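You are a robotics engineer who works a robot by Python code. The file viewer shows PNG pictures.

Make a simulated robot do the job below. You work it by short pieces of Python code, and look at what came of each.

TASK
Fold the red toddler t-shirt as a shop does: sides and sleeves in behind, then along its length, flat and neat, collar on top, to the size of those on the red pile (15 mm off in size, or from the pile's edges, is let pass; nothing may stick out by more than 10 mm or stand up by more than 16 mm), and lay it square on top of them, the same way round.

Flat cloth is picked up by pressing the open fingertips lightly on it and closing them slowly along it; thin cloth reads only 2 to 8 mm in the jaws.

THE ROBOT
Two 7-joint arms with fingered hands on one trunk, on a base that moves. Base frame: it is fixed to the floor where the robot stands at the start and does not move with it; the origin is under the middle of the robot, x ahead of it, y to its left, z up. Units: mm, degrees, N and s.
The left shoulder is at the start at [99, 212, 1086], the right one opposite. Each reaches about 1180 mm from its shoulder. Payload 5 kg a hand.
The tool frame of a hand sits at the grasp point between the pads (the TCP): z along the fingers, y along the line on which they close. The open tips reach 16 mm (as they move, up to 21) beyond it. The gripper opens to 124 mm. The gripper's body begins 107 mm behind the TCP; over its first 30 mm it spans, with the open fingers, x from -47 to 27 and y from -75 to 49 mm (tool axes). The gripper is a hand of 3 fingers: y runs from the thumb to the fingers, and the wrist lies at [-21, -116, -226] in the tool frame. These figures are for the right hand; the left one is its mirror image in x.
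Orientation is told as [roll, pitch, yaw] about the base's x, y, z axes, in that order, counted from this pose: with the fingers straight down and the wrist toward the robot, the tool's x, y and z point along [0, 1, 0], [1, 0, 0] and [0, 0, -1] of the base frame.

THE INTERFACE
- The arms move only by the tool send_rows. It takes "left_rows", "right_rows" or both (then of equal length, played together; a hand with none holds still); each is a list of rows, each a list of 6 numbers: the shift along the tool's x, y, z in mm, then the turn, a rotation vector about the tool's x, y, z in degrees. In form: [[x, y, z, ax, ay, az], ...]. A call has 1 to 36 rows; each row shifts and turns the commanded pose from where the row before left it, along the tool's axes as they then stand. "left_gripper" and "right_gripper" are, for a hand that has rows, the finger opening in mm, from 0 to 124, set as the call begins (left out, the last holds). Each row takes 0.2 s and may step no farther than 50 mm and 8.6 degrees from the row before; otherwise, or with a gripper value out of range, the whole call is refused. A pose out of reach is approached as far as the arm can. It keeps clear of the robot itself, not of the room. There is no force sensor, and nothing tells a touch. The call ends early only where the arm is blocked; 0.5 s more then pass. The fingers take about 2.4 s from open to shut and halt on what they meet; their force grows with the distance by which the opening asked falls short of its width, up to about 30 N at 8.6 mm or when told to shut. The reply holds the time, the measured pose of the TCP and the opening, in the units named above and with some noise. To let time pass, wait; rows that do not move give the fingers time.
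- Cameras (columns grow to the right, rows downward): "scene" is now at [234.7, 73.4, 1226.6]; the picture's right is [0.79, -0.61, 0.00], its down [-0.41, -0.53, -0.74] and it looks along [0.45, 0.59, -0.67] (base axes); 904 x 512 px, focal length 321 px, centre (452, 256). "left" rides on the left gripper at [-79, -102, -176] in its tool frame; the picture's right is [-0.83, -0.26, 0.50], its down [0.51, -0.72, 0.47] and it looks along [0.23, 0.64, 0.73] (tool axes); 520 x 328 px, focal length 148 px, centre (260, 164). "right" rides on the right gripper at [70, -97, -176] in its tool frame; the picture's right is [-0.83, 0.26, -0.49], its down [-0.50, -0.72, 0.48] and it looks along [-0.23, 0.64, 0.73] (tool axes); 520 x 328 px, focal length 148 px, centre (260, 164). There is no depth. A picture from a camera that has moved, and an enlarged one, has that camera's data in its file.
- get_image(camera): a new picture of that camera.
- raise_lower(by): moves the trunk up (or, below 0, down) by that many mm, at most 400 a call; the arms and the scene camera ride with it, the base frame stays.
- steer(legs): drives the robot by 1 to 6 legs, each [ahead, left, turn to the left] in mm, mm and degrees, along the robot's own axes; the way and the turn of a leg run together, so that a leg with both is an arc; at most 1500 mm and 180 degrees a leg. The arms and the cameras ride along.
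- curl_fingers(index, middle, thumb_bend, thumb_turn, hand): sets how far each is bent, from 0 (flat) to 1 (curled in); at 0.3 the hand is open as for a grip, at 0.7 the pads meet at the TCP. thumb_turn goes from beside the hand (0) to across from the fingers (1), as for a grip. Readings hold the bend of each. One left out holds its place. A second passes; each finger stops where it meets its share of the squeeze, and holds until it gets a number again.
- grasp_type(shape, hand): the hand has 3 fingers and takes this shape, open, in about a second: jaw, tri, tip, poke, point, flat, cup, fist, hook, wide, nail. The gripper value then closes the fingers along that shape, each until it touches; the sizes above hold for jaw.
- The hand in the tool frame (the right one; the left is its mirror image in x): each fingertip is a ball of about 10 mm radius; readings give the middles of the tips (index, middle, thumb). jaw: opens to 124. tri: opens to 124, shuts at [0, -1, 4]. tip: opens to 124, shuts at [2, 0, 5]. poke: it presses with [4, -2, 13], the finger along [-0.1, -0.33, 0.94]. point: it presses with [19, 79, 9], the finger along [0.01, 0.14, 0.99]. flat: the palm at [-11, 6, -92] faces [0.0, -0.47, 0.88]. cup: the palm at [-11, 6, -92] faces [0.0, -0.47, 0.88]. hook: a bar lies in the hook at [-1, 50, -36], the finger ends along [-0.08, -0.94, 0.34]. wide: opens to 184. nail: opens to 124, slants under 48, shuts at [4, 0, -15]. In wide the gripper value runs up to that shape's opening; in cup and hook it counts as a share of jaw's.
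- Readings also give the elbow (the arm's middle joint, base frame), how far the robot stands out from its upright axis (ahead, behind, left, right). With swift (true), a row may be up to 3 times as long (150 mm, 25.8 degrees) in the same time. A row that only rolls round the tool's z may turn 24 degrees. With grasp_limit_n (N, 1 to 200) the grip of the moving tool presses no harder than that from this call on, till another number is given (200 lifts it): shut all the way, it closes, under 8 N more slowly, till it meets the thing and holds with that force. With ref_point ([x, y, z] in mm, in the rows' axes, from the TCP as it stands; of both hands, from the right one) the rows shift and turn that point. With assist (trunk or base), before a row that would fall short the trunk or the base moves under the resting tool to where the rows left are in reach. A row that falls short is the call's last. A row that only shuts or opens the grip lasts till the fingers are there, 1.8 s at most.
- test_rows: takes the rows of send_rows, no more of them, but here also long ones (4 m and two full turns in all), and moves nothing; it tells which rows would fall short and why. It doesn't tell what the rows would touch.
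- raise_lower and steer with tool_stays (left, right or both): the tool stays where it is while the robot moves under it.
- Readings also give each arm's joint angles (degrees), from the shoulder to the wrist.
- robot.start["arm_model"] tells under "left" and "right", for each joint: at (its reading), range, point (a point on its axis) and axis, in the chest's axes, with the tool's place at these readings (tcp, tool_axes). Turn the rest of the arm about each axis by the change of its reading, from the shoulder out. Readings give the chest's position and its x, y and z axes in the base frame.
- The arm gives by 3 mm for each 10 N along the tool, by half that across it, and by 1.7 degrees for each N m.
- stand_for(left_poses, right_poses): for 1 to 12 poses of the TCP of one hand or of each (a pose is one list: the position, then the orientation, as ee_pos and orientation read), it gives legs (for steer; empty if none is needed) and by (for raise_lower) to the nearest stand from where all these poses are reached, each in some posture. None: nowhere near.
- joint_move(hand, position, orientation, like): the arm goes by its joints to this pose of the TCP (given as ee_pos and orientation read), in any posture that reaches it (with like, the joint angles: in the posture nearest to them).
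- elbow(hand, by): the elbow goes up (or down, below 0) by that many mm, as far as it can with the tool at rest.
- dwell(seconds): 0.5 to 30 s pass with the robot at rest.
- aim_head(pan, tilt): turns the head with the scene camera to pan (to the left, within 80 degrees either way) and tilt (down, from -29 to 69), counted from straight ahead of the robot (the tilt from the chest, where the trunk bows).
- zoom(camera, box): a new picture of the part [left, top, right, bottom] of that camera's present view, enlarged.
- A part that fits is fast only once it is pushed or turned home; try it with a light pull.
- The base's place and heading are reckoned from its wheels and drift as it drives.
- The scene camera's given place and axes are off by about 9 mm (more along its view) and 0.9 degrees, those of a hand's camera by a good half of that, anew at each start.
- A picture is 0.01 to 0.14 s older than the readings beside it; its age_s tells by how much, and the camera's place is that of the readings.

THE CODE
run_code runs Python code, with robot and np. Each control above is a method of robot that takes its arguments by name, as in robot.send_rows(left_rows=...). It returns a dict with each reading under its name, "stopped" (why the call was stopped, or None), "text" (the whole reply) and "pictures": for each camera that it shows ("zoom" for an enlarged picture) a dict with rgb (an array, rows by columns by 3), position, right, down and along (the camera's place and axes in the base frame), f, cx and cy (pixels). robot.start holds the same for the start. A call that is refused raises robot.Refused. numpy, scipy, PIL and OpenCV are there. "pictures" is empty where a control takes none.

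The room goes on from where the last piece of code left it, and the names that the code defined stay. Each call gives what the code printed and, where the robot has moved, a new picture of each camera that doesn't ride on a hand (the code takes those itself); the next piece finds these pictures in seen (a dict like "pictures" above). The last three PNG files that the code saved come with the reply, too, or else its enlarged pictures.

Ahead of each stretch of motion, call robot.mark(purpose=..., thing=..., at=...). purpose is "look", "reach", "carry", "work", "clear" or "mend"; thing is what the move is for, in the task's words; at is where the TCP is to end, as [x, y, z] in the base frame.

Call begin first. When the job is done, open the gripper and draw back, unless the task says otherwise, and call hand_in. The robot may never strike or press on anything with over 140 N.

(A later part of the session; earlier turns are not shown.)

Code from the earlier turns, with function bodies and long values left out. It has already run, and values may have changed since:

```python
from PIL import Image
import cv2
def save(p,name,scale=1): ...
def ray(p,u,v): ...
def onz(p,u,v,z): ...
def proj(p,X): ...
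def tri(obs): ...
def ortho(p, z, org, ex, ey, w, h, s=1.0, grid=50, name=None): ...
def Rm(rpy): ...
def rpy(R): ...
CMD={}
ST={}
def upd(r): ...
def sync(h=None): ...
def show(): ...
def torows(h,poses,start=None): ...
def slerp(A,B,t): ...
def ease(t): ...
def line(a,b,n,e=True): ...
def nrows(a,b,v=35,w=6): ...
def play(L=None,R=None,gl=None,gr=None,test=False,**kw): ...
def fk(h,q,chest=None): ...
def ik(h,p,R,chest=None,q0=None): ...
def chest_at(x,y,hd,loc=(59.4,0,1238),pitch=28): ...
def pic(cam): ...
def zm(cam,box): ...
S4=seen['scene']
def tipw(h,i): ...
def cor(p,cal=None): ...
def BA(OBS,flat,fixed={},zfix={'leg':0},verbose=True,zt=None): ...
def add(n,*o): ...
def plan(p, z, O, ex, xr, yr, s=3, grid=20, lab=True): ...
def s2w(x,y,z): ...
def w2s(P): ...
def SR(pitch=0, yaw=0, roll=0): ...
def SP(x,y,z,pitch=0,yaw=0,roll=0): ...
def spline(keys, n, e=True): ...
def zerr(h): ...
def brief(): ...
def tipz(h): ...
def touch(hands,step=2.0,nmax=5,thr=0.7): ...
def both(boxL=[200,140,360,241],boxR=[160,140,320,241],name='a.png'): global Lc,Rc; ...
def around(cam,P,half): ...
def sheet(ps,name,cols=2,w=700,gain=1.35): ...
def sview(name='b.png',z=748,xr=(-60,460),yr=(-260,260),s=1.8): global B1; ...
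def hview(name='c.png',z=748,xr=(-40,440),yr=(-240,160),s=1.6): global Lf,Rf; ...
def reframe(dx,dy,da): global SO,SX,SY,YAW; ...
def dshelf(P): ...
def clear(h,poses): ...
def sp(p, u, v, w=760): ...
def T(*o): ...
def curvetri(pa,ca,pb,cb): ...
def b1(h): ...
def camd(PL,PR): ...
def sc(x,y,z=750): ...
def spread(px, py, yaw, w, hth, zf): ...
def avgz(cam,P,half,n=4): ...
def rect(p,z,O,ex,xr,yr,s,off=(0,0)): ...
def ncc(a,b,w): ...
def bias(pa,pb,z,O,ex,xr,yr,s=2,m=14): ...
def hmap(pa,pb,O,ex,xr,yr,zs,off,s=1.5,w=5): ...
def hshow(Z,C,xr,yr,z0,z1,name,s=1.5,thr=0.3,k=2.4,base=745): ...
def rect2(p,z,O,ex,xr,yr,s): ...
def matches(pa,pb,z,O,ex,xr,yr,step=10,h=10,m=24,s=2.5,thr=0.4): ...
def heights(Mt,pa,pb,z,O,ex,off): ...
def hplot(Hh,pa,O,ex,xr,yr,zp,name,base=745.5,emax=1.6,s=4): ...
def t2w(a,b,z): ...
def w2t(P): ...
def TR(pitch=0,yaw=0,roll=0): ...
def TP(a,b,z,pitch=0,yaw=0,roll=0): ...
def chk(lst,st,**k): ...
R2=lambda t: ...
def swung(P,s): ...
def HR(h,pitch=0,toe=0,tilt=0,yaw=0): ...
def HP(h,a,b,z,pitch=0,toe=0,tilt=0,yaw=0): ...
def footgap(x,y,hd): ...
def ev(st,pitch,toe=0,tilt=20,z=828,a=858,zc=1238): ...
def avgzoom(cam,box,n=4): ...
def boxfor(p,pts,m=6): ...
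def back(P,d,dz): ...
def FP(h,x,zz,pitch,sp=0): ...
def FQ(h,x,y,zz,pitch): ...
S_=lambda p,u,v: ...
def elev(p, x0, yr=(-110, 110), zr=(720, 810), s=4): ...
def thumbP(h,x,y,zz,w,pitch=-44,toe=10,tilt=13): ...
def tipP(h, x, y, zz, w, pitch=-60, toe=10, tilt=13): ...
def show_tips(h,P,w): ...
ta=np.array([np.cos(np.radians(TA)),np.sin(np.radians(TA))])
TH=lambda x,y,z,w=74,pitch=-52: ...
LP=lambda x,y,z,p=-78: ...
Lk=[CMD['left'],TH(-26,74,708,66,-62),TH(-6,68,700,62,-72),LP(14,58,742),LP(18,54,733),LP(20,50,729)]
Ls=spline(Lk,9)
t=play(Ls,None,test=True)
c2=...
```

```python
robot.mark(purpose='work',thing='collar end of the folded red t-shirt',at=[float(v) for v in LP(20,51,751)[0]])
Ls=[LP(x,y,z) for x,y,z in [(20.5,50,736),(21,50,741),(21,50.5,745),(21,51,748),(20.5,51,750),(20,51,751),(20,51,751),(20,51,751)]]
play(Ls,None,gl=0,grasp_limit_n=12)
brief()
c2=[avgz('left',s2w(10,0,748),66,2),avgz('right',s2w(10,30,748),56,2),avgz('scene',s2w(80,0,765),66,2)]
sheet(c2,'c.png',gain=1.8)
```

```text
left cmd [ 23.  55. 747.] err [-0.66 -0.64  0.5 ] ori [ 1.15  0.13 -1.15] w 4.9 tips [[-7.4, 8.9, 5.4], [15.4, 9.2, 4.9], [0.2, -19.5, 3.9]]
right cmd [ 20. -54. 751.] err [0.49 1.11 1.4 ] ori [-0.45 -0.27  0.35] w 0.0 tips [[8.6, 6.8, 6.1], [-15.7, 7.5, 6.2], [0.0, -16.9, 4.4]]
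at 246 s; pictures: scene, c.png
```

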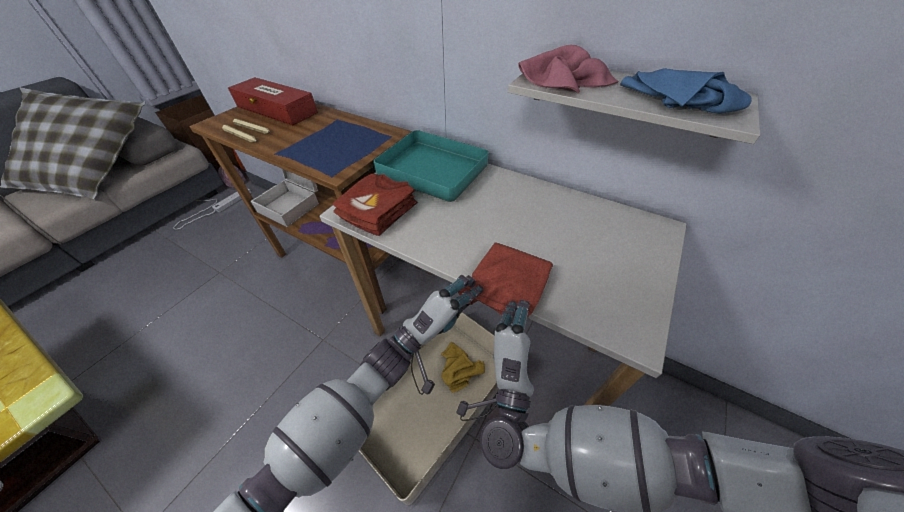

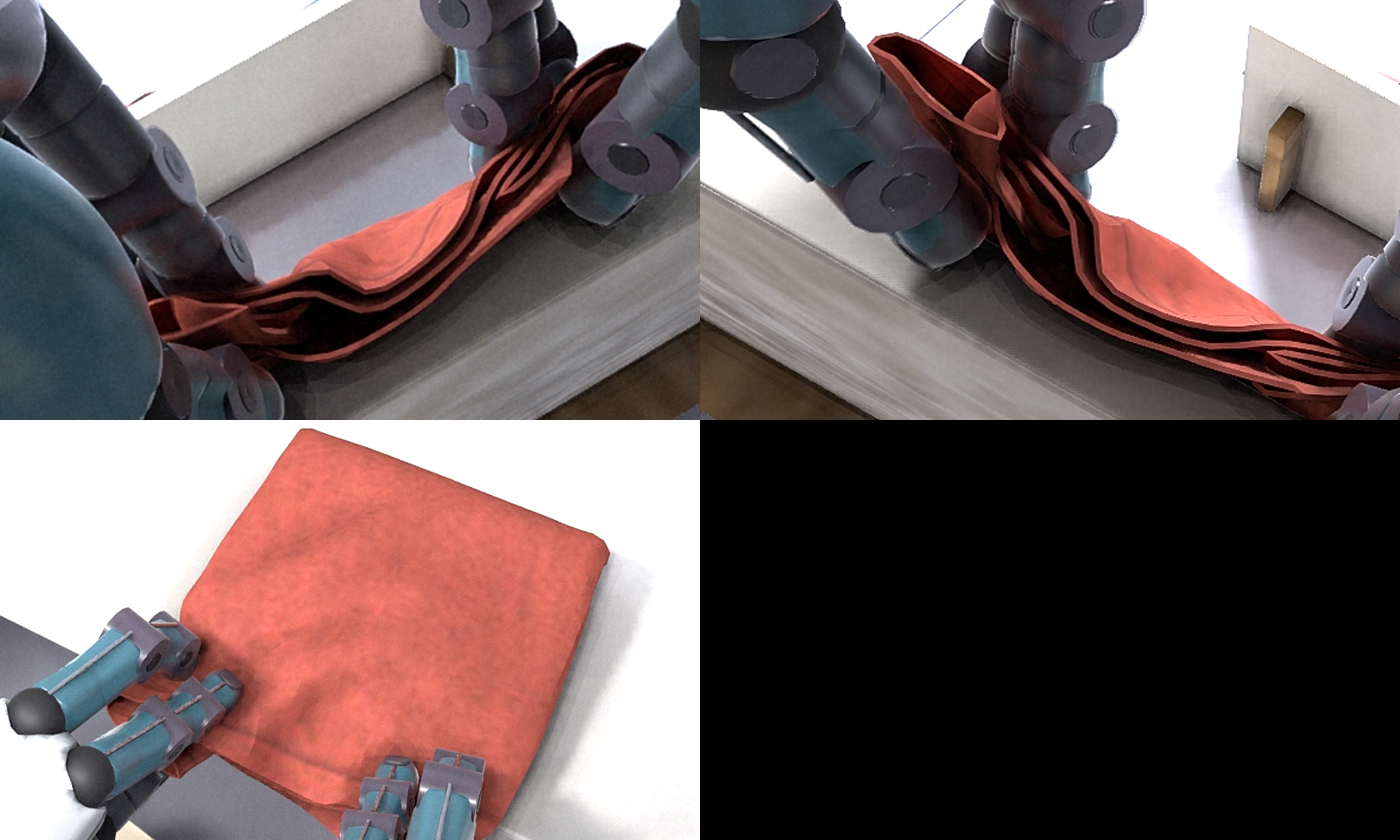

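```python
ps=pic('scene');q=cor(ps)
for nm,(u,v),zs in [('yellow corner',(82,394),(350,420,480)),('yellow far',(0,293),(350,420,480)),('yellow near',(0,455),(350,420,480)),('yellow base floor',(98,440),(0,)),('desk leg',(284,256),(0,)),('table leg',(383,334),(0,)),('sofa',(220,185),(0,)),('sofa2',(0,315),(0,)),('basket',(333,416),(157,)),('basket',(405,500),(157,))]:
    print(nm,[onz(q,u,v,z).round().tolist() for z in zs])
print(ST['stands out'])
for st in [(-100,350,35),(-115,450,28),(-130,520,24),(-150,600,20),(-140,480,30)]:
    print(st,w2t([st[0],st[1],0])[:2].round(),'gap',round(footgap(*st)),'path',round(min(footgap(*(np.array((36.5,45,39.9))*(1-s)+np.array(st)*s)) for s in np.linspace(0,1,12))))
    for pitch in (15,30): print('   ',pitch,ev(st,pitch,10,13,a=862))
Image.fromarray(np.clip(ps['rgb']*1.4,0,255).astype(np.uint8)[200:,:420]).resize((1050,780)).save('a.png')
```

```text
yellow corner [[-514.0, 1208.0, 350.0], [-465.0, 1139.0, 420.0], [-423.0, 1080.0, 480.0]]
yellow far [[-780.0, 1912.0, 350.0], [-712.0, 1795.0, 420.0], [-654.0, 1694.0, 480.0]]
yellow near [[-698.0, 1141.0, 350.0], [-636.0, 1077.0, 420.0], [-582.0, 1022.0, 480.0]]
yellow base floor [[-711.0, 1294.0, 0.0]]
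desk leg [[174.0, 1804.0, 0.0]]
table leg [[378.0, 1007.0, 0.0]]
sofa [[39.0, 2808.0, 0.0]]
sofa2 [[-1098.0, 2310.0, 0.0]]
basket [[60.0, 744.0, 157.0]]
basket [[134.0, 387.0, 157.0]]
[700.0, 260.0, 470.0, 510.0]
(-100, 350, 35) [ 35. 362.] gap 58 path 58
    15 [(np.float64(0.0), 30, [80, 21, -28, 64, 53, -85, -1]), (np.float64(0.0), 39, [90, 16, -65, 73, 49, -73, 61])]
    30 [(np.float64(0.0), 21, [88, 15, -30, 45, 50, -94, -4]), (np.float64(0.0), 35, [93, 12, -63, 60, 63, -79, 53])]
(-115, 450, 28) [ 58. 461.] gap 47 path 40
    15 [(np.float64(0.0), 29, [71, 28, -27, 81, 52, -86, 12]), (np.float64(0.0), 41, [89, 19, -65, 82, 50, -74, 59])]
    30 [(np.float64(0.0), 17, [78, 23, -28, 67, 53, -98, 11]), (np.float64(0.0), 35, [91, 14, -64, 69, 65, -80, 52])]
(-130, 520, 24) [ 69. 532.] gap 57 path 38
    15 [(np.float64(0.0), 28, [67, 29, -26, 88, 50, -87, 19]), (np.float64(0.0), 41, [88, 21, -66, 86, 52, -74, 56])]
    30 [(np.float64(0.0), 16, [74, 25, -28, 76, 53, -99, 19]), (np.float64(0.0), 34, [91, 17, -65, 74, 66, -81, 50])]
(-150, 600, 20) [ 80. 613.] gap 70 path 37
    15 [(np.float64(0.0), 26, [64, 28, -26, 94, 46, -89, 27]), (np.float64(0.0), 42, [87, 25, -66, 89, 55, -73, 52])]
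    30 [(np.float64(0.0), 15, [71, 25, -27, 83, 52, -100, 27]), (np.float64(0.0), 34, [90, 21, -65, 77, 68, -81, 46])]
(-140, 480, 30) [ 45. 498.] gap 62 path 44
    15 [(np.float64(0.0), 29, [73, 22, -30, 78, 49, -86, 13]), (np.float64(0.0), 42, [88, 24, -64, 84, 52, -73, 57])]
    30 [(np.float64(0.0), 18, [80, 17, -30, 64, 51, -97, 12]), (np.float64(0.0), 35, [91, 20, -63, 71, 66, -80, 51])]
at 246 s; pictures: a.png
```

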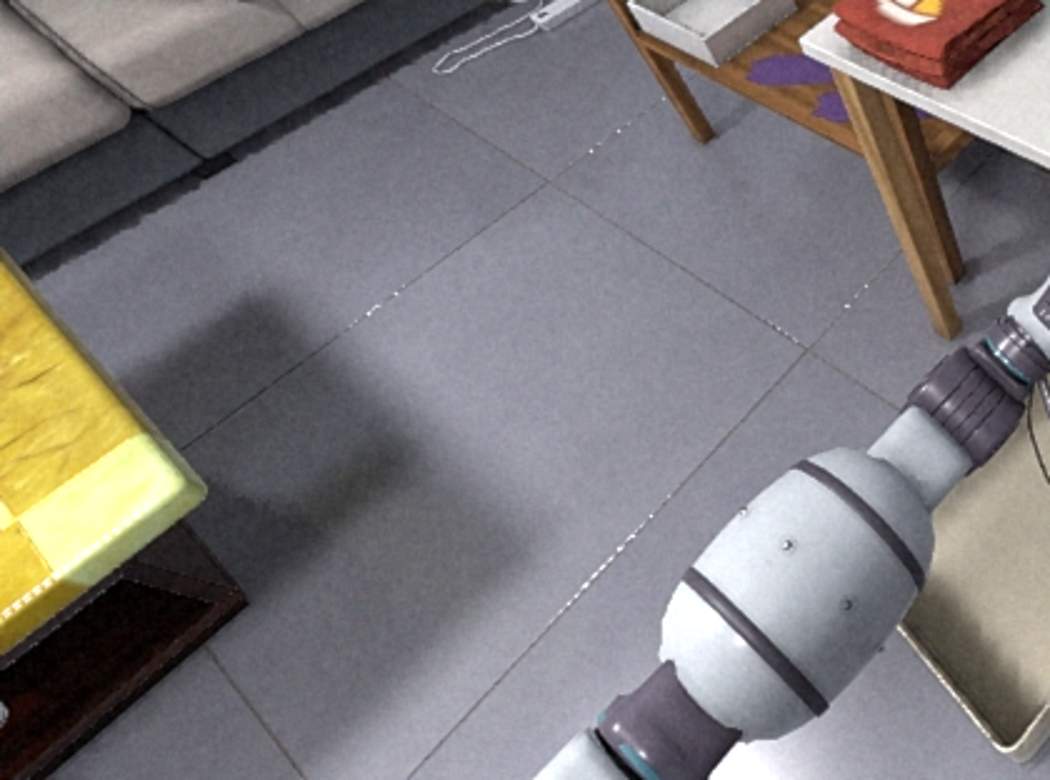

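```python
p0=robot.start['pictures']['scene'];print(p0['position'],p0['along'],ps['position'],ps['along'])
Image.fromarray(p0['rgb']).save('a.png')
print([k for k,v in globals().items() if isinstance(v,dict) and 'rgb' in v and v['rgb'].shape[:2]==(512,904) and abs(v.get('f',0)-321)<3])
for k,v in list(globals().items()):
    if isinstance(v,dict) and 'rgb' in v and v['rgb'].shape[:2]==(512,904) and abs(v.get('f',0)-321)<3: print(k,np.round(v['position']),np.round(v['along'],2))
```

```text
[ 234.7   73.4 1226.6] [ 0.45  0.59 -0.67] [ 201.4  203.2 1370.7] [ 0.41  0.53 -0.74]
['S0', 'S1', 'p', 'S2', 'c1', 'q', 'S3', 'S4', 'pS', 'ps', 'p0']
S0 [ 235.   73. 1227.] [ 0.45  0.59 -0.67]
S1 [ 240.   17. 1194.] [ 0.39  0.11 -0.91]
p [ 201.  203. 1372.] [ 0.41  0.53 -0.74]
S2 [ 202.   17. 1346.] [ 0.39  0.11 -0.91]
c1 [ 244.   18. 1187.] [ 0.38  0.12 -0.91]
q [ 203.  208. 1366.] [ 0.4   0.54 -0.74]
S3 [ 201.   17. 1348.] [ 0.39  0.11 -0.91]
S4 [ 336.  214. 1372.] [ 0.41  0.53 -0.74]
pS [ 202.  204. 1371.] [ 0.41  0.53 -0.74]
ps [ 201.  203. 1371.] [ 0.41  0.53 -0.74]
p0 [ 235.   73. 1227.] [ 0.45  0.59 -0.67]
at 246 s; pictures: a.png
```

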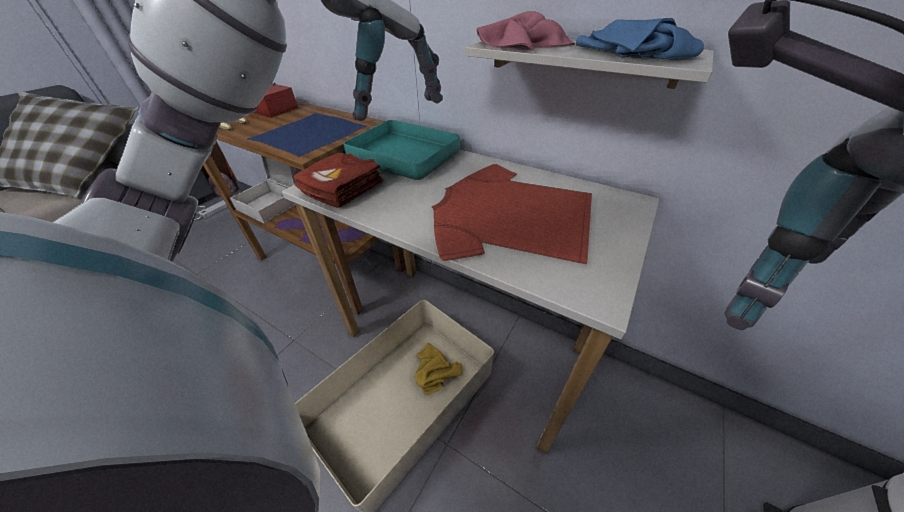

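```python
Image.fromarray(np.hstack([np.clip(x['rgb']*1.3,0,255).astype(np.uint8)[200:,:300] for x in (S4,ps)])).resize((1200,624)).save('a.png')
for z in (300,400,500,600,750):
    P=onz(cor(ps),82,394,z);print(z,P.round(),np.round(proj(cor(S4),P)))
```

```text
300 [-550. 1257.  300.] [ 29. 424.]
400 [-479. 1159.  400.] [ 23. 428.]
500 [-408. 1060.  500.] [ 15. 432.]
600 [-338.  962.  600.] [  6. 437.]
750 [-232.  814.  750.] [-15. 449.]
at 246 s; pictures: a.png
```

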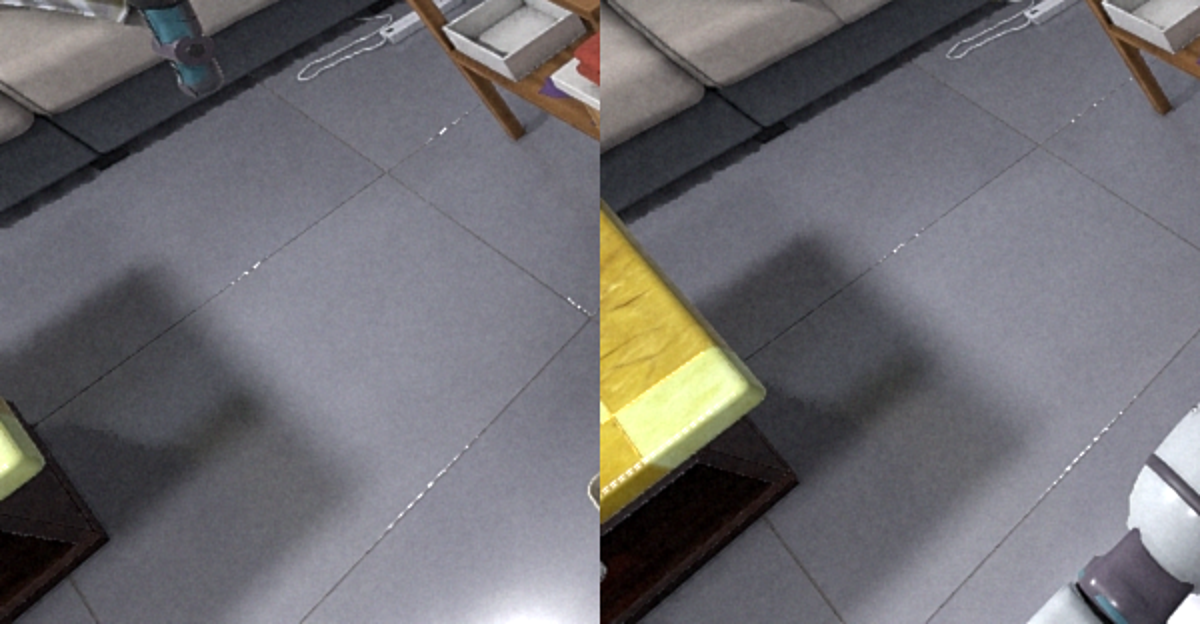

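```python
def PAIR(a,b,z,pitch,yaw=0,spr=0,dl=(3,4,-4),toe=10,tilt=13):
    e=R2(yaw)@np.array([0,52.5+spr])
    return (HP('left',a+e[0]+dl[0],b+e[1]+dl[1],z+dl[2],pitch,toe,tilt,yaw),HP('right',a-e[0],b-e[1],z,pitch,toe,tilt,yaw))
keys=[PAIR(643+x,258.5,z,p,0,s) for x,z,p,s in [(16,757,-78,0),(19,790,-68,0.5),(34,840,-52,1),(58,890,-32,1),(78,935,-13,1),(85,990,-3,1)]]
Ls=spline([CMD['left']]+[k[0] for k in keys],18);Rs=spline([CMD['right']]+[k[1] for k in keys],18)
print(camd(Ls,Rs).min(),np.round([np.linalg.norm(l[0]-r[0]) for l,r in zip(Ls,Rs)],1))
t=play(Ls,Rs,test=True)
robot.mark(purpose='carry',thing='folded red toddler t-shirt',at=[float(v) for v in t2w(862,757,830)])
if 'every row' in t['text']:
    play(Ls[:7],Rs[:7])
    brief()
    c2=[around('left',s2w(40,0,810),80),around('right',s2w(40,0,810),80),around('scene',s2w(90,0,790),70)]
    sheet(c2,'c.png',gain=1.6)
```

```text
79.0 [109.1 109.3 109.7 110.3 110.7 110.9 111.1 111.2 111.2 111.1 111.1 111.1
 111.1 111.1 111.1 111.1 111.1 111.1]
every row is in reach
left fingertips at the last pose, as now bent (base frame): [[572.0, 552.0, 983.0], [567.0, 575.0, 978.0], [548.0, 557.0, 982.0]]
right fingertips at the last pose, as now bent (base frame): [[604.0, 470.0, 986.0], [618.0, 450.0, 981.0], [589.0, 451.0, 985.0]]
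left cmd [ 38.08  56.02 838.79] err [-1.15 -0.08  0.21] ori [ 0.1  -0.07  0.1 ] w 0.0 tips [[-9.0, 4.0, 5.1], [14.2, 4.5, 5.5], [0.3, -17.2, 4.2]]
right cmd [ 35.08 -55.02 842.79] err [0.35 1.31 0.01] ori [0.1  0.23 0.  ] w 0.0 tips [[9.8, 5.3, 6.4], [-15.7, 7.5, 6.2], [0.2, -15.7, 4.0]]
at 248 s; pictures: scene, c.png
```

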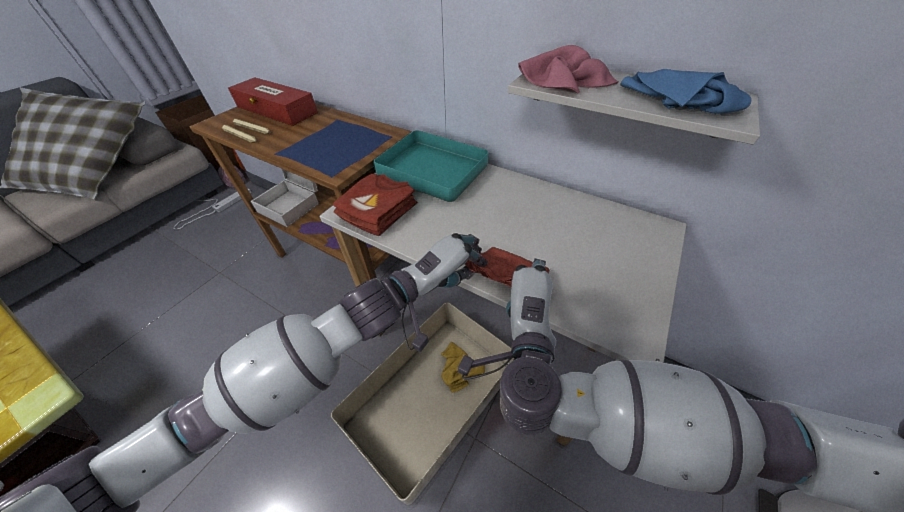

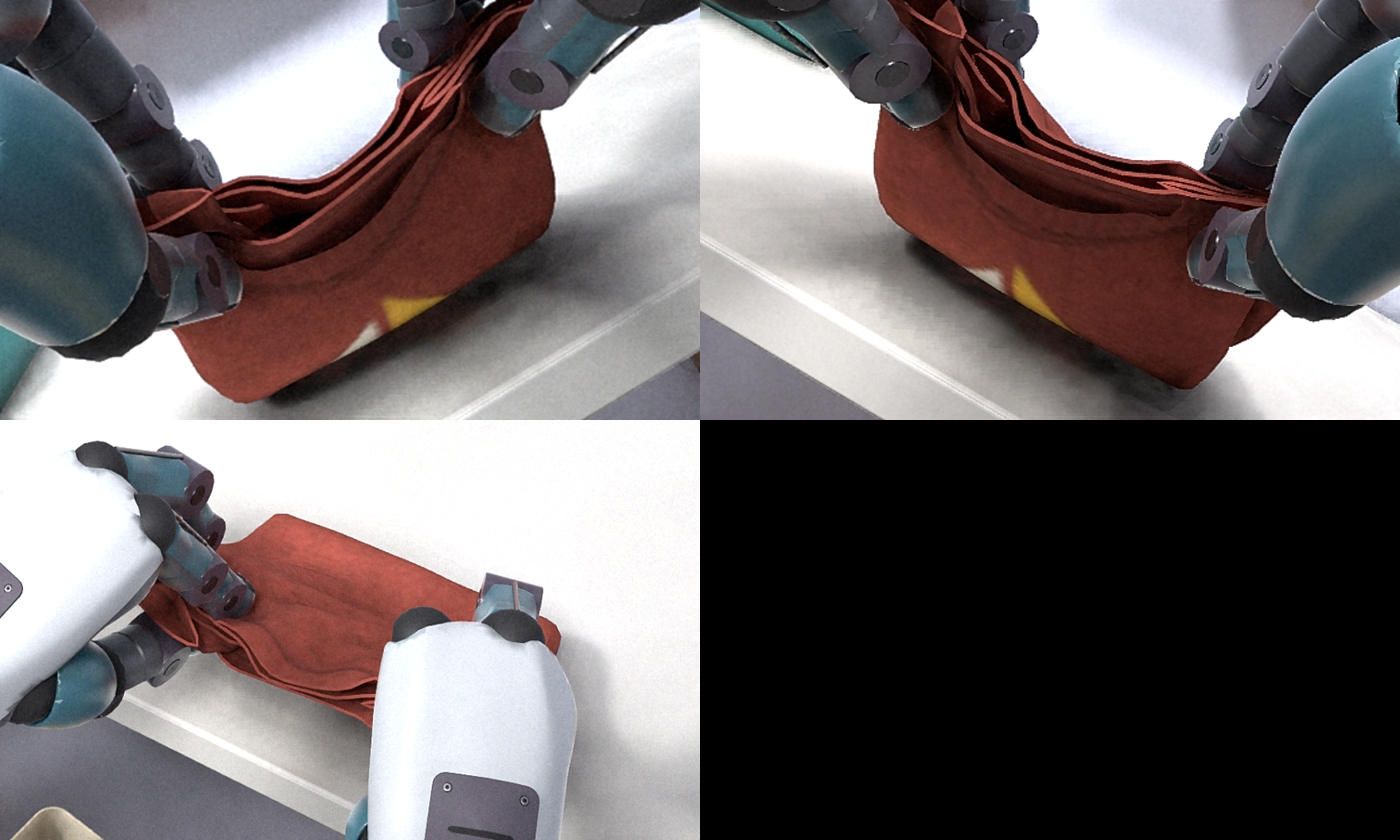

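```python
keys=[PAIR(643+x,258.5,z,p,0,s) for x,z,p,s in [(58,890,-32,2),(78,935,-13,3),(85,995,-3,3)]]
Ls=spline([CMD['left']]+[k[0] for k in keys],11);Rs=spline([CMD['right']]+[k[1] for k in keys],11)
play(Ls,Rs)
brief()
c2=[around('left',s2w(85,0,930),80),around('right',s2w(85,0,930),80),around('scene',s2w(85,0,920),75)]
sheet(c2,'c.png',gain=1.6)
print({k:ST[k] for k in ST if 'base' in k or 'robot' in k or 'head' in k}, list(ST.keys()))
```

```text
left cmd [ 88.  58. 991.] err [-1.22 -0.16  0.9 ] ori [ 0.18 -0.05 -0.04] w 0.0 tips [[-9.8, 2.5, 5.6], [14.2, 4.5, 5.5], [0.2, -18.3, 5.6]]
right cmd [ 85. -57. 995.] err [ 0.39  1.39 -0.1 ] ori [-0.08  0.05  0.04] w 0.0 tips [[9.8, 5.3, 6.4], [-15.8, 7.4, 6.8], [0.2, -15.7, 4.0]]
{'robot x, y, heading': [36.3, 45.0, 39.9], 'head pan, tilt': [12.0, 48.0]} ['stopped', 'time', 'left_ee_pos', 'left_orientation', 'left_width', 'left_shape', 'left_bend', 'left_fingertips', 'left_joint angles', 'left_elbow', 'right_ee_pos', 'right_orientation', 'right_width', 'right_shape', 'right_bend', 'right_fingertips', 'right_joint angles', 'right_elbow', 'trunk travel left (down, up)', 'robot x, y, heading', 'stands out', 'chest position', 'chest axes', 'head pan, tilt', "right joints allow a turn about the tool's z of", "left joints allow a turn about the tool's z of"]
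at 251 s; pictures: scene, c.png
```

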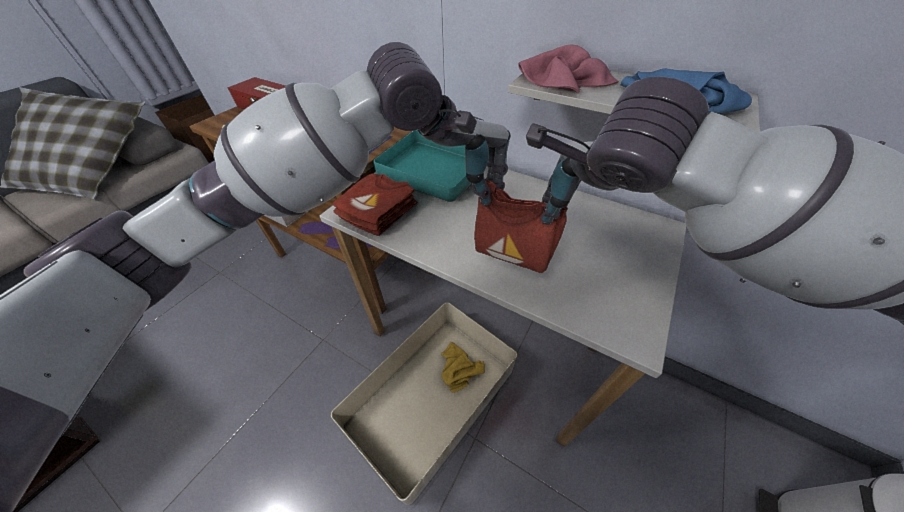

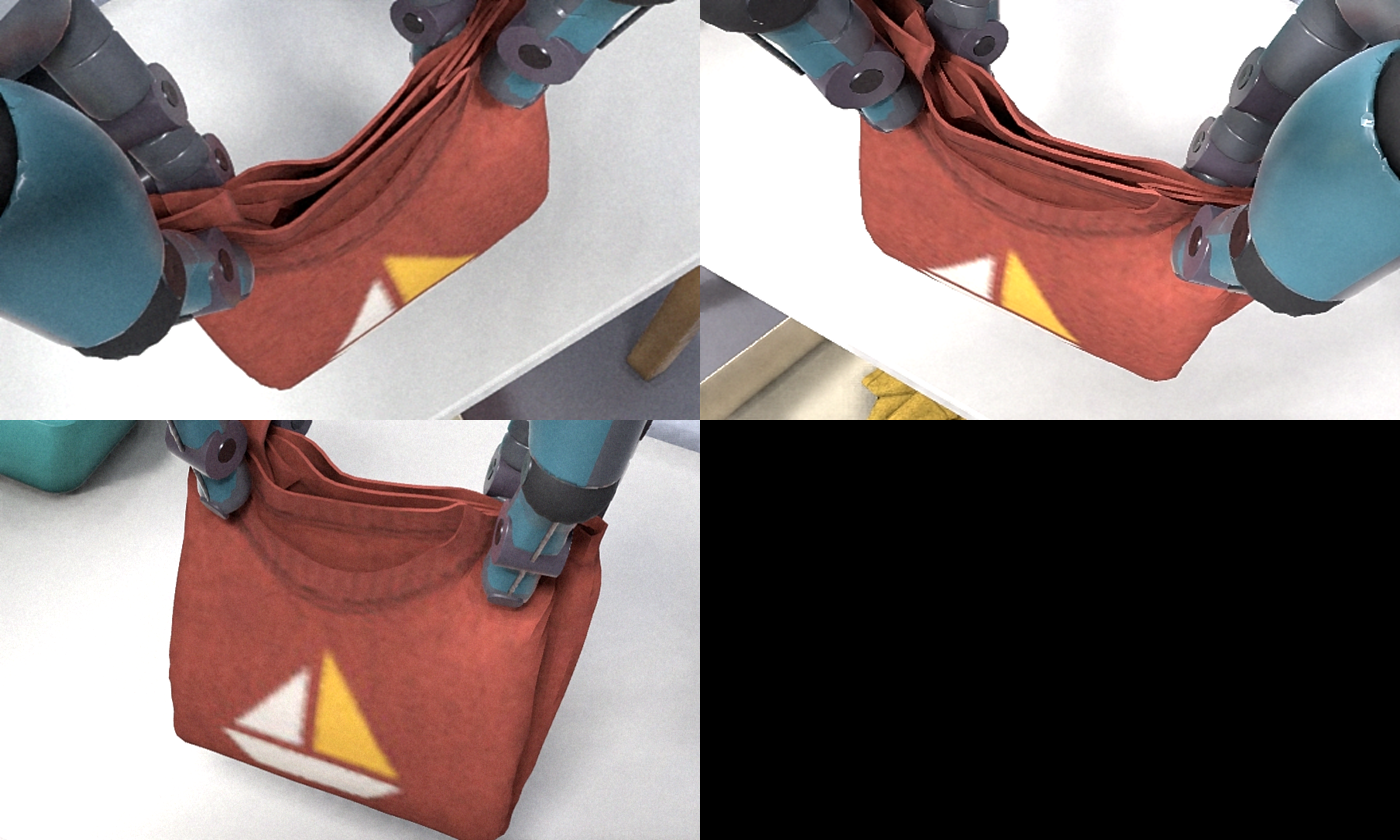

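```python
def leg(a,b):
    th=np.radians(b[2]-a[2]);d=R2(-a[2])@(np.array(b[:2],float)-a[:2])
    V=np.eye(2) if abs(th)<1e-6 else np.array([[np.sin(th),-(1-np.cos(th))],[1-np.cos(th),np.sin(th)]])/th
    u=np.linalg.solve(V,d);return [float(u[0]),float(u[1]),float(b[2]-a[2])]
def arc(a,l,n=12):
    o=[]
    for s in np.linspace(0.001,1,n):
        th=np.radians(l[2]*s);V=np.eye(2) if abs(th)<1e-9 else np.array([[np.sin(th),-(1-np.cos(th))],[1-np.cos(th),np.sin(th)]])/th
        o.append((*(np.array(a[:2])+R2(a[2])@V@np.array(l[:2])*s),a[2]+l[2]*s))
    return o
a0=np.array(ST['robot x, y, heading']);goal=np.array([-142,490,27.])
l=leg(a0,goal);path=arc(a0,l);print(l,[round(footgap(*p)) for p in path])
rel=R2(-a0[2])@((CMD['left'][0]+CMD['right'][0])[:2]/2-a0[:2])
print([w2t(np.r_[np.array(p[:2])+R2(p[2])@rel,0])[:2].round().tolist() for p in path])
for pitch in (15,30): print('   ',pitch,ev(tuple(goal),pitch,10,13,a=862))
if min(footgap(*p) for p in path)>50:
    r=upd(robot.steer(legs=[l]));print(r['stopped'],ST['robot x, y, heading']);sync()
    for h in CMD: print(h,w2t(CMD[h][0]),ST[h+'_orientation'],ST[h+'_fingertips'])
```

```text
[96.72453906239346, 470.5672387903444, -12.899999999999999] [137, 126, 115, 104, 94, 85, 76, 69, 62, 56, 62, 68]
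[[729.0, 261.0], [729.0, 290.0], [730.0, 320.0], [731.0, 349.0], [733.0, 378.0], [735.0, 408.0], [738.0, 437.0], [741.0, 466.0], [745.0, 496.0], [750.0, 525.0], [755.0, 554.0], [761.0, 582.0]]
    15 [(np.float64(0.0), 29, [71, 25, -28, 81, 50, -86, 15]), (np.float64(0.0), 42, [89, 22, -65, 82, 52, -73, 56])]
    30 [(np.float64(0.0), 17, [78, 21, -29, 68, 52, -98, 14]), (np.float64(0.0), 35, [91, 17, -64, 70, 66, -80, 49])]
stopped in leg 1: the robot was blocked; the commanded pose is now the measured one [-16.1, 154.1, 36.4]
left [735.34 401.18 991.1 ] [-12.3, -3.0, 7.9] [[-9.8, 2.5, 5.6], [14.2, 4.5, 5.5], [0.2, -18.3, 5.6]]
right [727.47 287.91 994.3 ] [12.3, -2.9, 28.0] [[9.3, 4.8, 6.4], [-15.8, 7.4, 6.8], [0.2, -15.7, 4.0]]
at 259 s; pictures: scene
```

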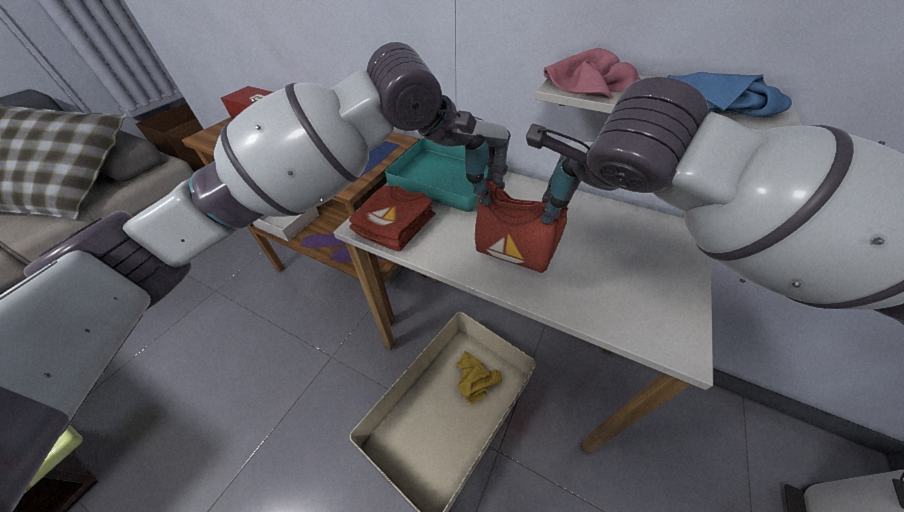

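```python
print(r['text'][:1500])
q=cor(seen['scene'])
for u,v in [(351,436),(461,313),(536,362)]: print(onz(q,u,v,157).round())
robot.mark(purpose='look',thing='floor beside the feet',at=[float(v) for v in CMD['left'][0]])
upd(robot.aim_head(pan=55,tilt=69))
pD=pic('scene');Image.fromarray(np.clip(pD['rgb']*1.5,0,255).astype(np.uint8)).resize((1356,768)).save('a.png')
sheet([pic('left'),pic('right')],'c.png',gain=1.5)
```

```text
time: 258.7
left_ee_pos: [537.7, 642.3, 991.1]
left_orientation: [-12.3, -3.0, 7.9]
left_width: 0.0
left_shape: jaw
left_bend: [0.7, 0.71, 0.68, 1.0]
left_fingertips: [[-9.8, 2.5, 5.6], [14.2, 4.5, 5.5], [0.2, -18.3, 5.6]]
left_joint angles: [85.8, 42.4, -51.8, 111.0, 62.7, -71.0, 32.4]
left_elbow: [3.1, 808.0, 1050.0]
right_ee_pos: [571.8, 534.0, 994.3]
right_orientation: [12.3, -2.9, 28.0]
right_width: 0.0
right_shape: jaw
right_bend: [0.69, 0.7, 0.7, 1.0]
right_fingertips: [[9.3, 4.8, 6.4], [-15.8, 7.4, 6.8], [0.2, -15.7, 4.0]]
right_joint angles: [93.8, 41.2, -65.5, 123.5, 40.3, -89.8, 83.4]
right_elbow: [628.0, 7.8, 1087.0]
trunk travel left (down, up): [-424.0, 140.0]
robot x, y, heading: [-16.1, 154.1, 36.4]
stands out: [800.0, 260.0, 610.0, 590.0]
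chest position: [30.8, 191.4, 1238.5]
chest axes: [[0.7104, 0.5242, -0.4696], [-0.594, 0.8045, -0.0005], [0.3775, 0.2793, 0.8829]]
head pan, tilt: [12.0, 48.0]
stopped in leg 1: the robot was blocked; the commanded pose is now the measured one
Traceback (most recent call last):
  File "code136", line 2, in <module>
    q=cor(seen['scene'])
  File "code16", line 6, in cor
    c=cal[p['cam']]
          ~^^^^^^^
KeyError: 'cam'
at 259 s; pictures: none, as the robot has not moved
```

```python
q=cor(pic('scene'))
for u,v in [(351,436),(461,313),(536,362)]: print(onz(q,u,v,157).round())
robot.mark(purpose='look',thing='floor beside the feet',at=[float(v) for v in CMD['left'][0]])
upd(robot.aim_head(pan=40,tilt=69))
pD=pic('scene');Image.fromarray(np.clip(pD['rgb']*1.5,0,255).astype(np.uint8)).resize((1356,768)).save('a.png')
sheet([pic('left'),pic('right')],'c.png',gain=1.5)
```

```text
[ 62. 755. 157.]
[664. 863. 157.]
[732. 505. 157.]
at 261 s; pictures: scene, a.png, c.png
```

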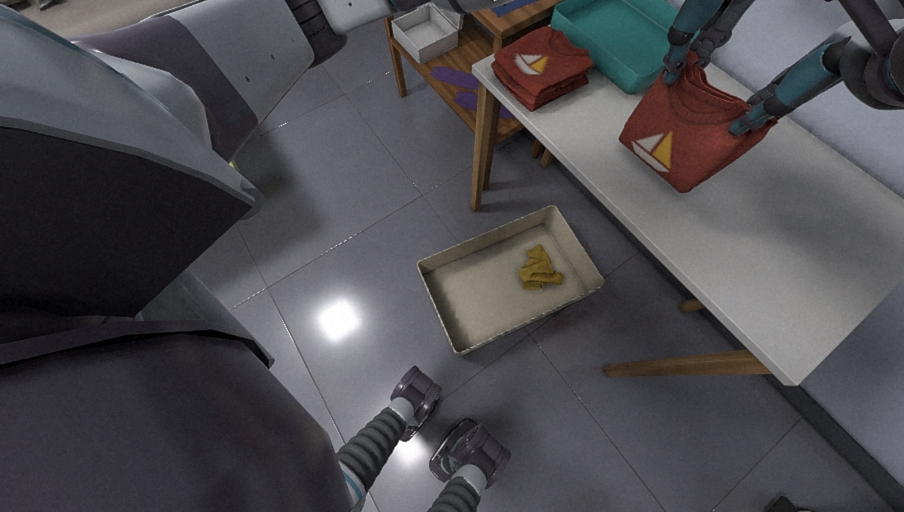

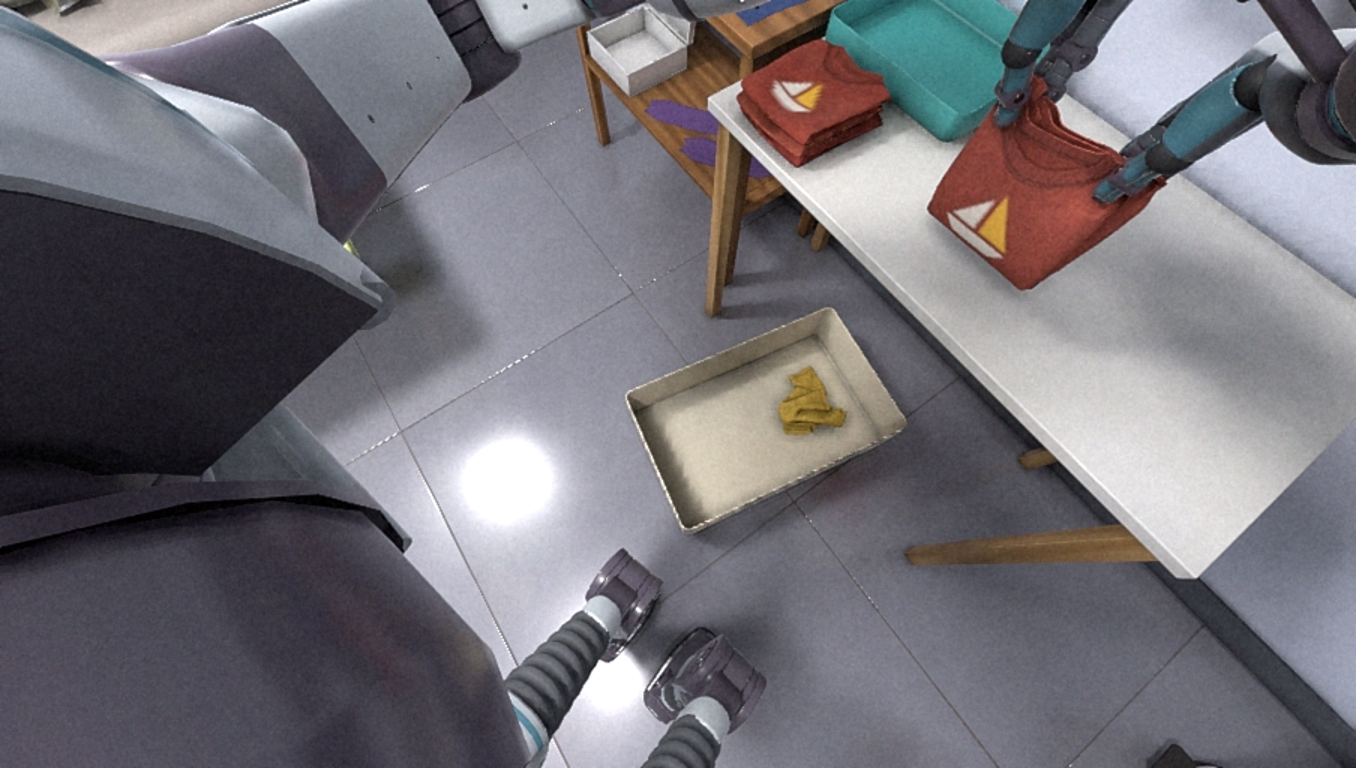

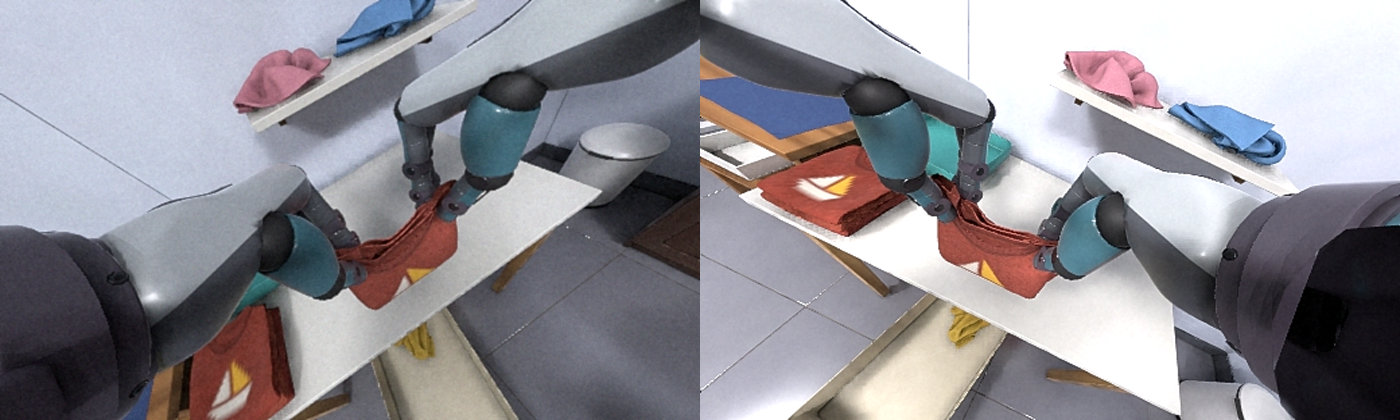

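```python
qb=cor(ps);qn=cor(pD)
print('before',[onz(qb,u,v,157)[:2].round().tolist() for u,v in [(332,415),(447,304),(518,353),(406,501)]])
now=[onz(qn,u,v,157)[:2] for u,v in [(417.5,264),(554,205.5),(604.5,282),(459,355)]]
print('now',[p.round().tolist() for p in now])
print('table leg foot',onz(qb,383,334,0).round(),onz(qn,476,210,0).round(),' right leg',onz(qb,561,444,0).round(),onz(qn,605,371,0).round())
print('dist to near corner',np.linalg.norm(now[3]-ST['robot x, y, heading'][:2]))
print('feet',[onz(qn,u,v,30).round() for u,v in [(415,367),(441,392),(405,440),(468,419),(510,455),(432,467)]])
```

```text
before [[58.0, 749.0], [657.0, 867.0], [738.0, 508.0], [135.0, 383.0]]
now [[57.0, 753.0], [663.0, 869.0], [732.0, 510.0], [132.0, 383.0]]
table leg foot [ 378. 1007.    0.] [ 373. 1012.    0.]  right leg [675. 194.   0.] [672. 201.   0.]
dist to near corner 272.72992019661393
feet [array([-42., 389.,  30.]), array([ 36., 279.,  30.]), array([-125.,  155.,   30.]), array([112., 167.,  30.]), array([226.,  23.,  30.]), array([-48.,  51.,  30.])]
at 261 s; pictures: none, as the robot has not moved
```

```python
BK=np.array([(133,383),(735,509),(660,868),(57,751)],np.float32)
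gap=lambda x,y,*a:-cv2.pointPolygonTest(BK,(float(x),float(y)),True)
for st in [(-120,240,45),(-160,350,38),(-182,480,30),(-195,560,27),(-208,620,24),(-230,740,16)]:
    print(st,w2t([st[0],st[1],0])[:2].round(),'gap',round(gap(*st)))
    for pitch in (15,30): print('   ',pitch,ev(st,pitch,10,13,a=864))
upd(robot.aim_head(pan=80,tilt=55))
pE=pic('scene');im=np.clip(pE['rgb']*1.5,0,255).astype(np.uint8).copy()
for c in [(-114,211),(-161,321),(-195,560)]:
    for t_ in range(0,360,6):
        u,v=proj(cor(pE),np.r_[np.array(c)+R2(t_)@[265,0],0]);cv2.circle(im,(int(u),int(v)),1,(0,255,0),-1)
Image.fromarray(im).resize((1356,768)).save('a.png')
```

```text
(-120, 240, 45) [-24. 267.] gap 291
    15 [(np.float64(14.5), 7, [104, 1, -33, 9, 56, -68, -28]), (np.float64(0.0), 38, [94, 15, -63, 57, 51, -69, 57])]
    30 [(np.float64(52.1), 7, [106, 1, -54, 9, 70, -73, -20]), (np.float64(0.0), 31, [98, 8, -59, 38, 63, -74, 46])]
(-160, 350, 38) [-21. 384.] gap 294
    15 [(np.float64(0.0), 34, [89, 11, -30, 45, 49, -80, -7]), (np.float64(0.0), 42, [92, 19, -63, 67, 52, -70, 55])]
    30 [(np.float64(9.0), 7, [104, 1, -32, 9, 49, -81, -16]), (np.float64(0.0), 36, [95, 13, -61, 50, 65, -77, 45])]
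(-182, 480, 30) [  6. 513.] gap 289
    15 [(np.float64(0.0), 31, [78, 18, -30, 70, 48, -84, 11]), (np.float64(0.0), 44, [90, 23, -64, 77, 55, -71, 52])]
    30 [(np.float64(0.0), 21, [85, 13, -31, 53, 49, -94, 8]), (np.float64(0.0), 36, [93, 18, -62, 63, 67, -79, 44])]
(-195, 560, 27) [ 23. 593.] gap 285
    15 [(np.float64(0.0), 29, [74, 18, -31, 78, 45, -86, 19]), (np.float64(0.0), 44, [88, 28, -64, 82, 57, -71, 49])]
    30 [(np.float64(0.0), 19, [81, 14, -31, 63, 48, -96, 17]), (np.float64(0.0), 35, [91, 23, -62, 69, 69, -80, 43])]
(-208, 620, 24) [ 33. 653.] gap 286
    15 [(np.float64(0.0), 28, [72, 18, -31, 82, 42, -87, 24]), (np.float64(0.0), 44, [88, 31, -64, 84, 59, -71, 46])]
    30 [(np.float64(0.0), 18, [78, 14, -31, 69, 47, -97, 23]), (np.float64(0.0), 35, [91, 25, -63, 71, 71, -80, 40])]
(-230, 740, 16) [ 57. 773.] gap 287
    15 [(np.float64(0.0), 25, [68, 18, -30, 90, 37, -90, 34]), (np.float64(0.0), 45, [88, 32, -64, 85, 64, -70, 37])]
    30 [(np.float64(0.0), 16, [74, 15, -30, 78, 45, -99, 34]), (np.float64(0.0), 34, [91, 26, -63, 72, 73, -81, 32])]
at 263 s; pictures: scene, a.png
```

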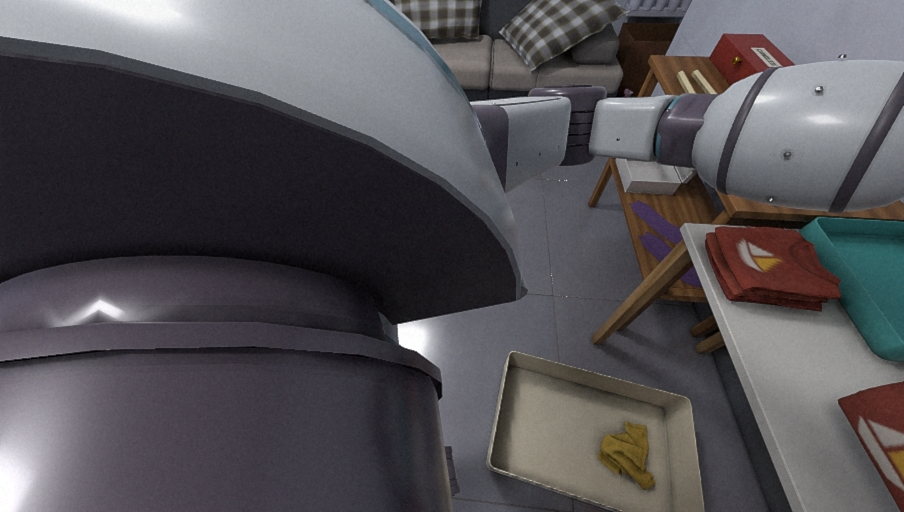

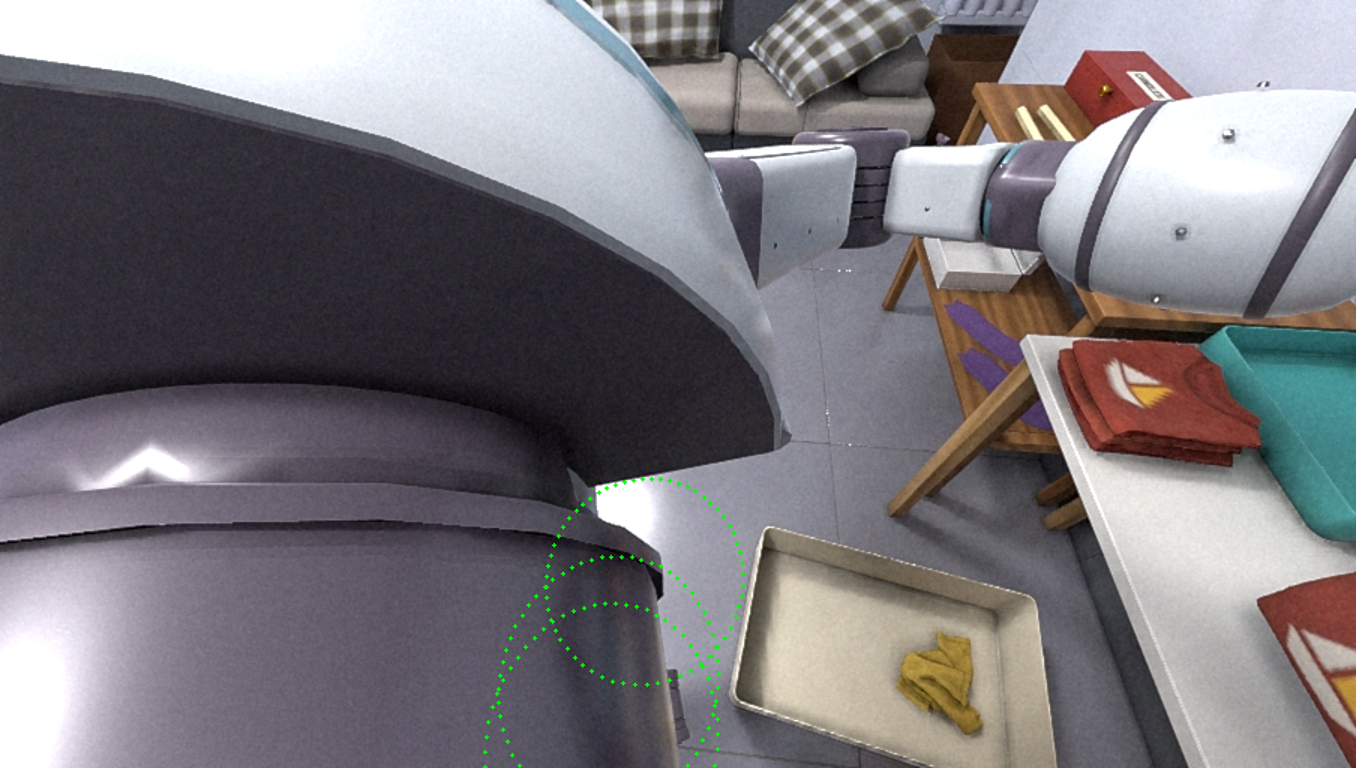

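```python
upd(robot.aim_head(pan=6,tilt=46))
W=[np.array(ST['robot x, y, heading']),np.array([-128,200,35.]),np.array([-178,350,32.]),np.array([-202,550,27.])]
legs=[leg(W[i],W[i+1]) for i in range(3)]
print(np.round(legs,1),[[round(gap(*p)) for p in arc(W[i],legs[i],6)] for i in range(3)])
robot.mark(purpose='carry',thing='folded red toddler t-shirt',at=[float(v) for v in t2w(862,757,830)])
r=upd(robot.steer(legs=legs));print(r['stopped'],ST['robot x, y, heading']);sync()
for h in CMD: print(h,w2t(CMD[h][0]),ST[h+'_orientation'],ST[h+'_fingertips'])
```

```text
[[-64.  102.5  -1.5]
 [ 41.1 152.7  -3. ]
 [ 77.6 185.9  -5. ]] [[273, 279, 287, 296, 307, 319], [319, 312, 308, 306, 308, 311], [311, 309, 307, 303, 299, 294]]
None [-202.2, 549.3, 26.8]
left [737.99 716.66 991.3 ] [-12.3, -3.0, -1.9] [[-8.7, 4.3, 5.1], [14.3, 3.5, 4.7], [0.2, -18.3, 5.6]]
right [710.68 606.41 994.6 ] [12.3, -2.9, 18.3] [[9.3, 4.8, 6.4], [-15.8, 7.4, 6.8], [-1.2, -15.8, 4.6]]
at 270 s; pictures: scene
```

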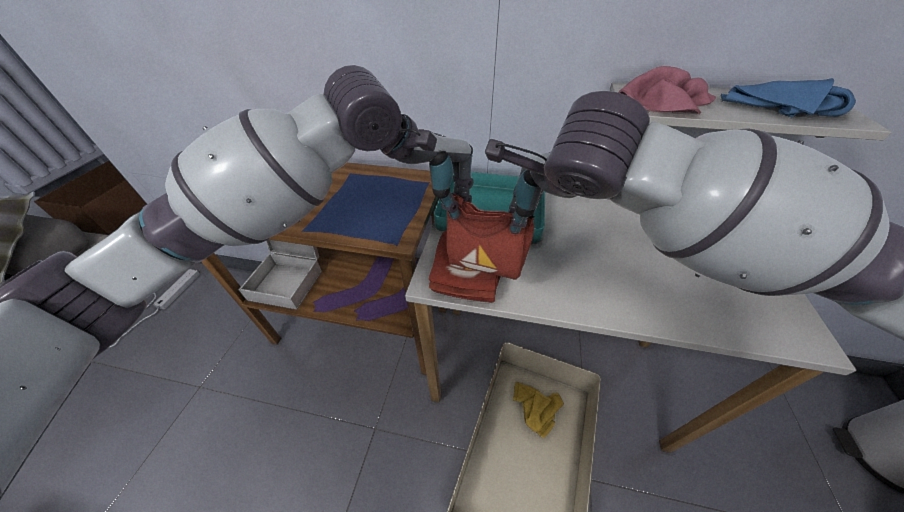

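```python
Pn=avgz('scene',t2w(780,700,800),75,4)
print(w2t(cor(Pn)['position']))
Image.fromarray(plan(Pn,799,[0,0],ta,(640,920),(580,860),3.4)).save('a.png')
Pw=avgzoom('scene',[395,225,870,494],3)
Image.fromarray(np.hstack([plan(Pn,745.5,[0,0],ta,(640,780),(740,880),3.4),plan(Pw,745.5,[0,0],ta,(640,780),(-140,0),3.4),plan(Pw,745.5,[0,0],ta,(640,780),(300,440),3.4)])).save('b.png')
sheet([Pn,around('left',t2w(740,690,860),75),around('right',t2w(740,690,860),75)],'c.png',gain=1.5)
```

```text
[ 245.41  620.88 1369.02]
at 271 s; pictures: a.png, b.png, c.png
```

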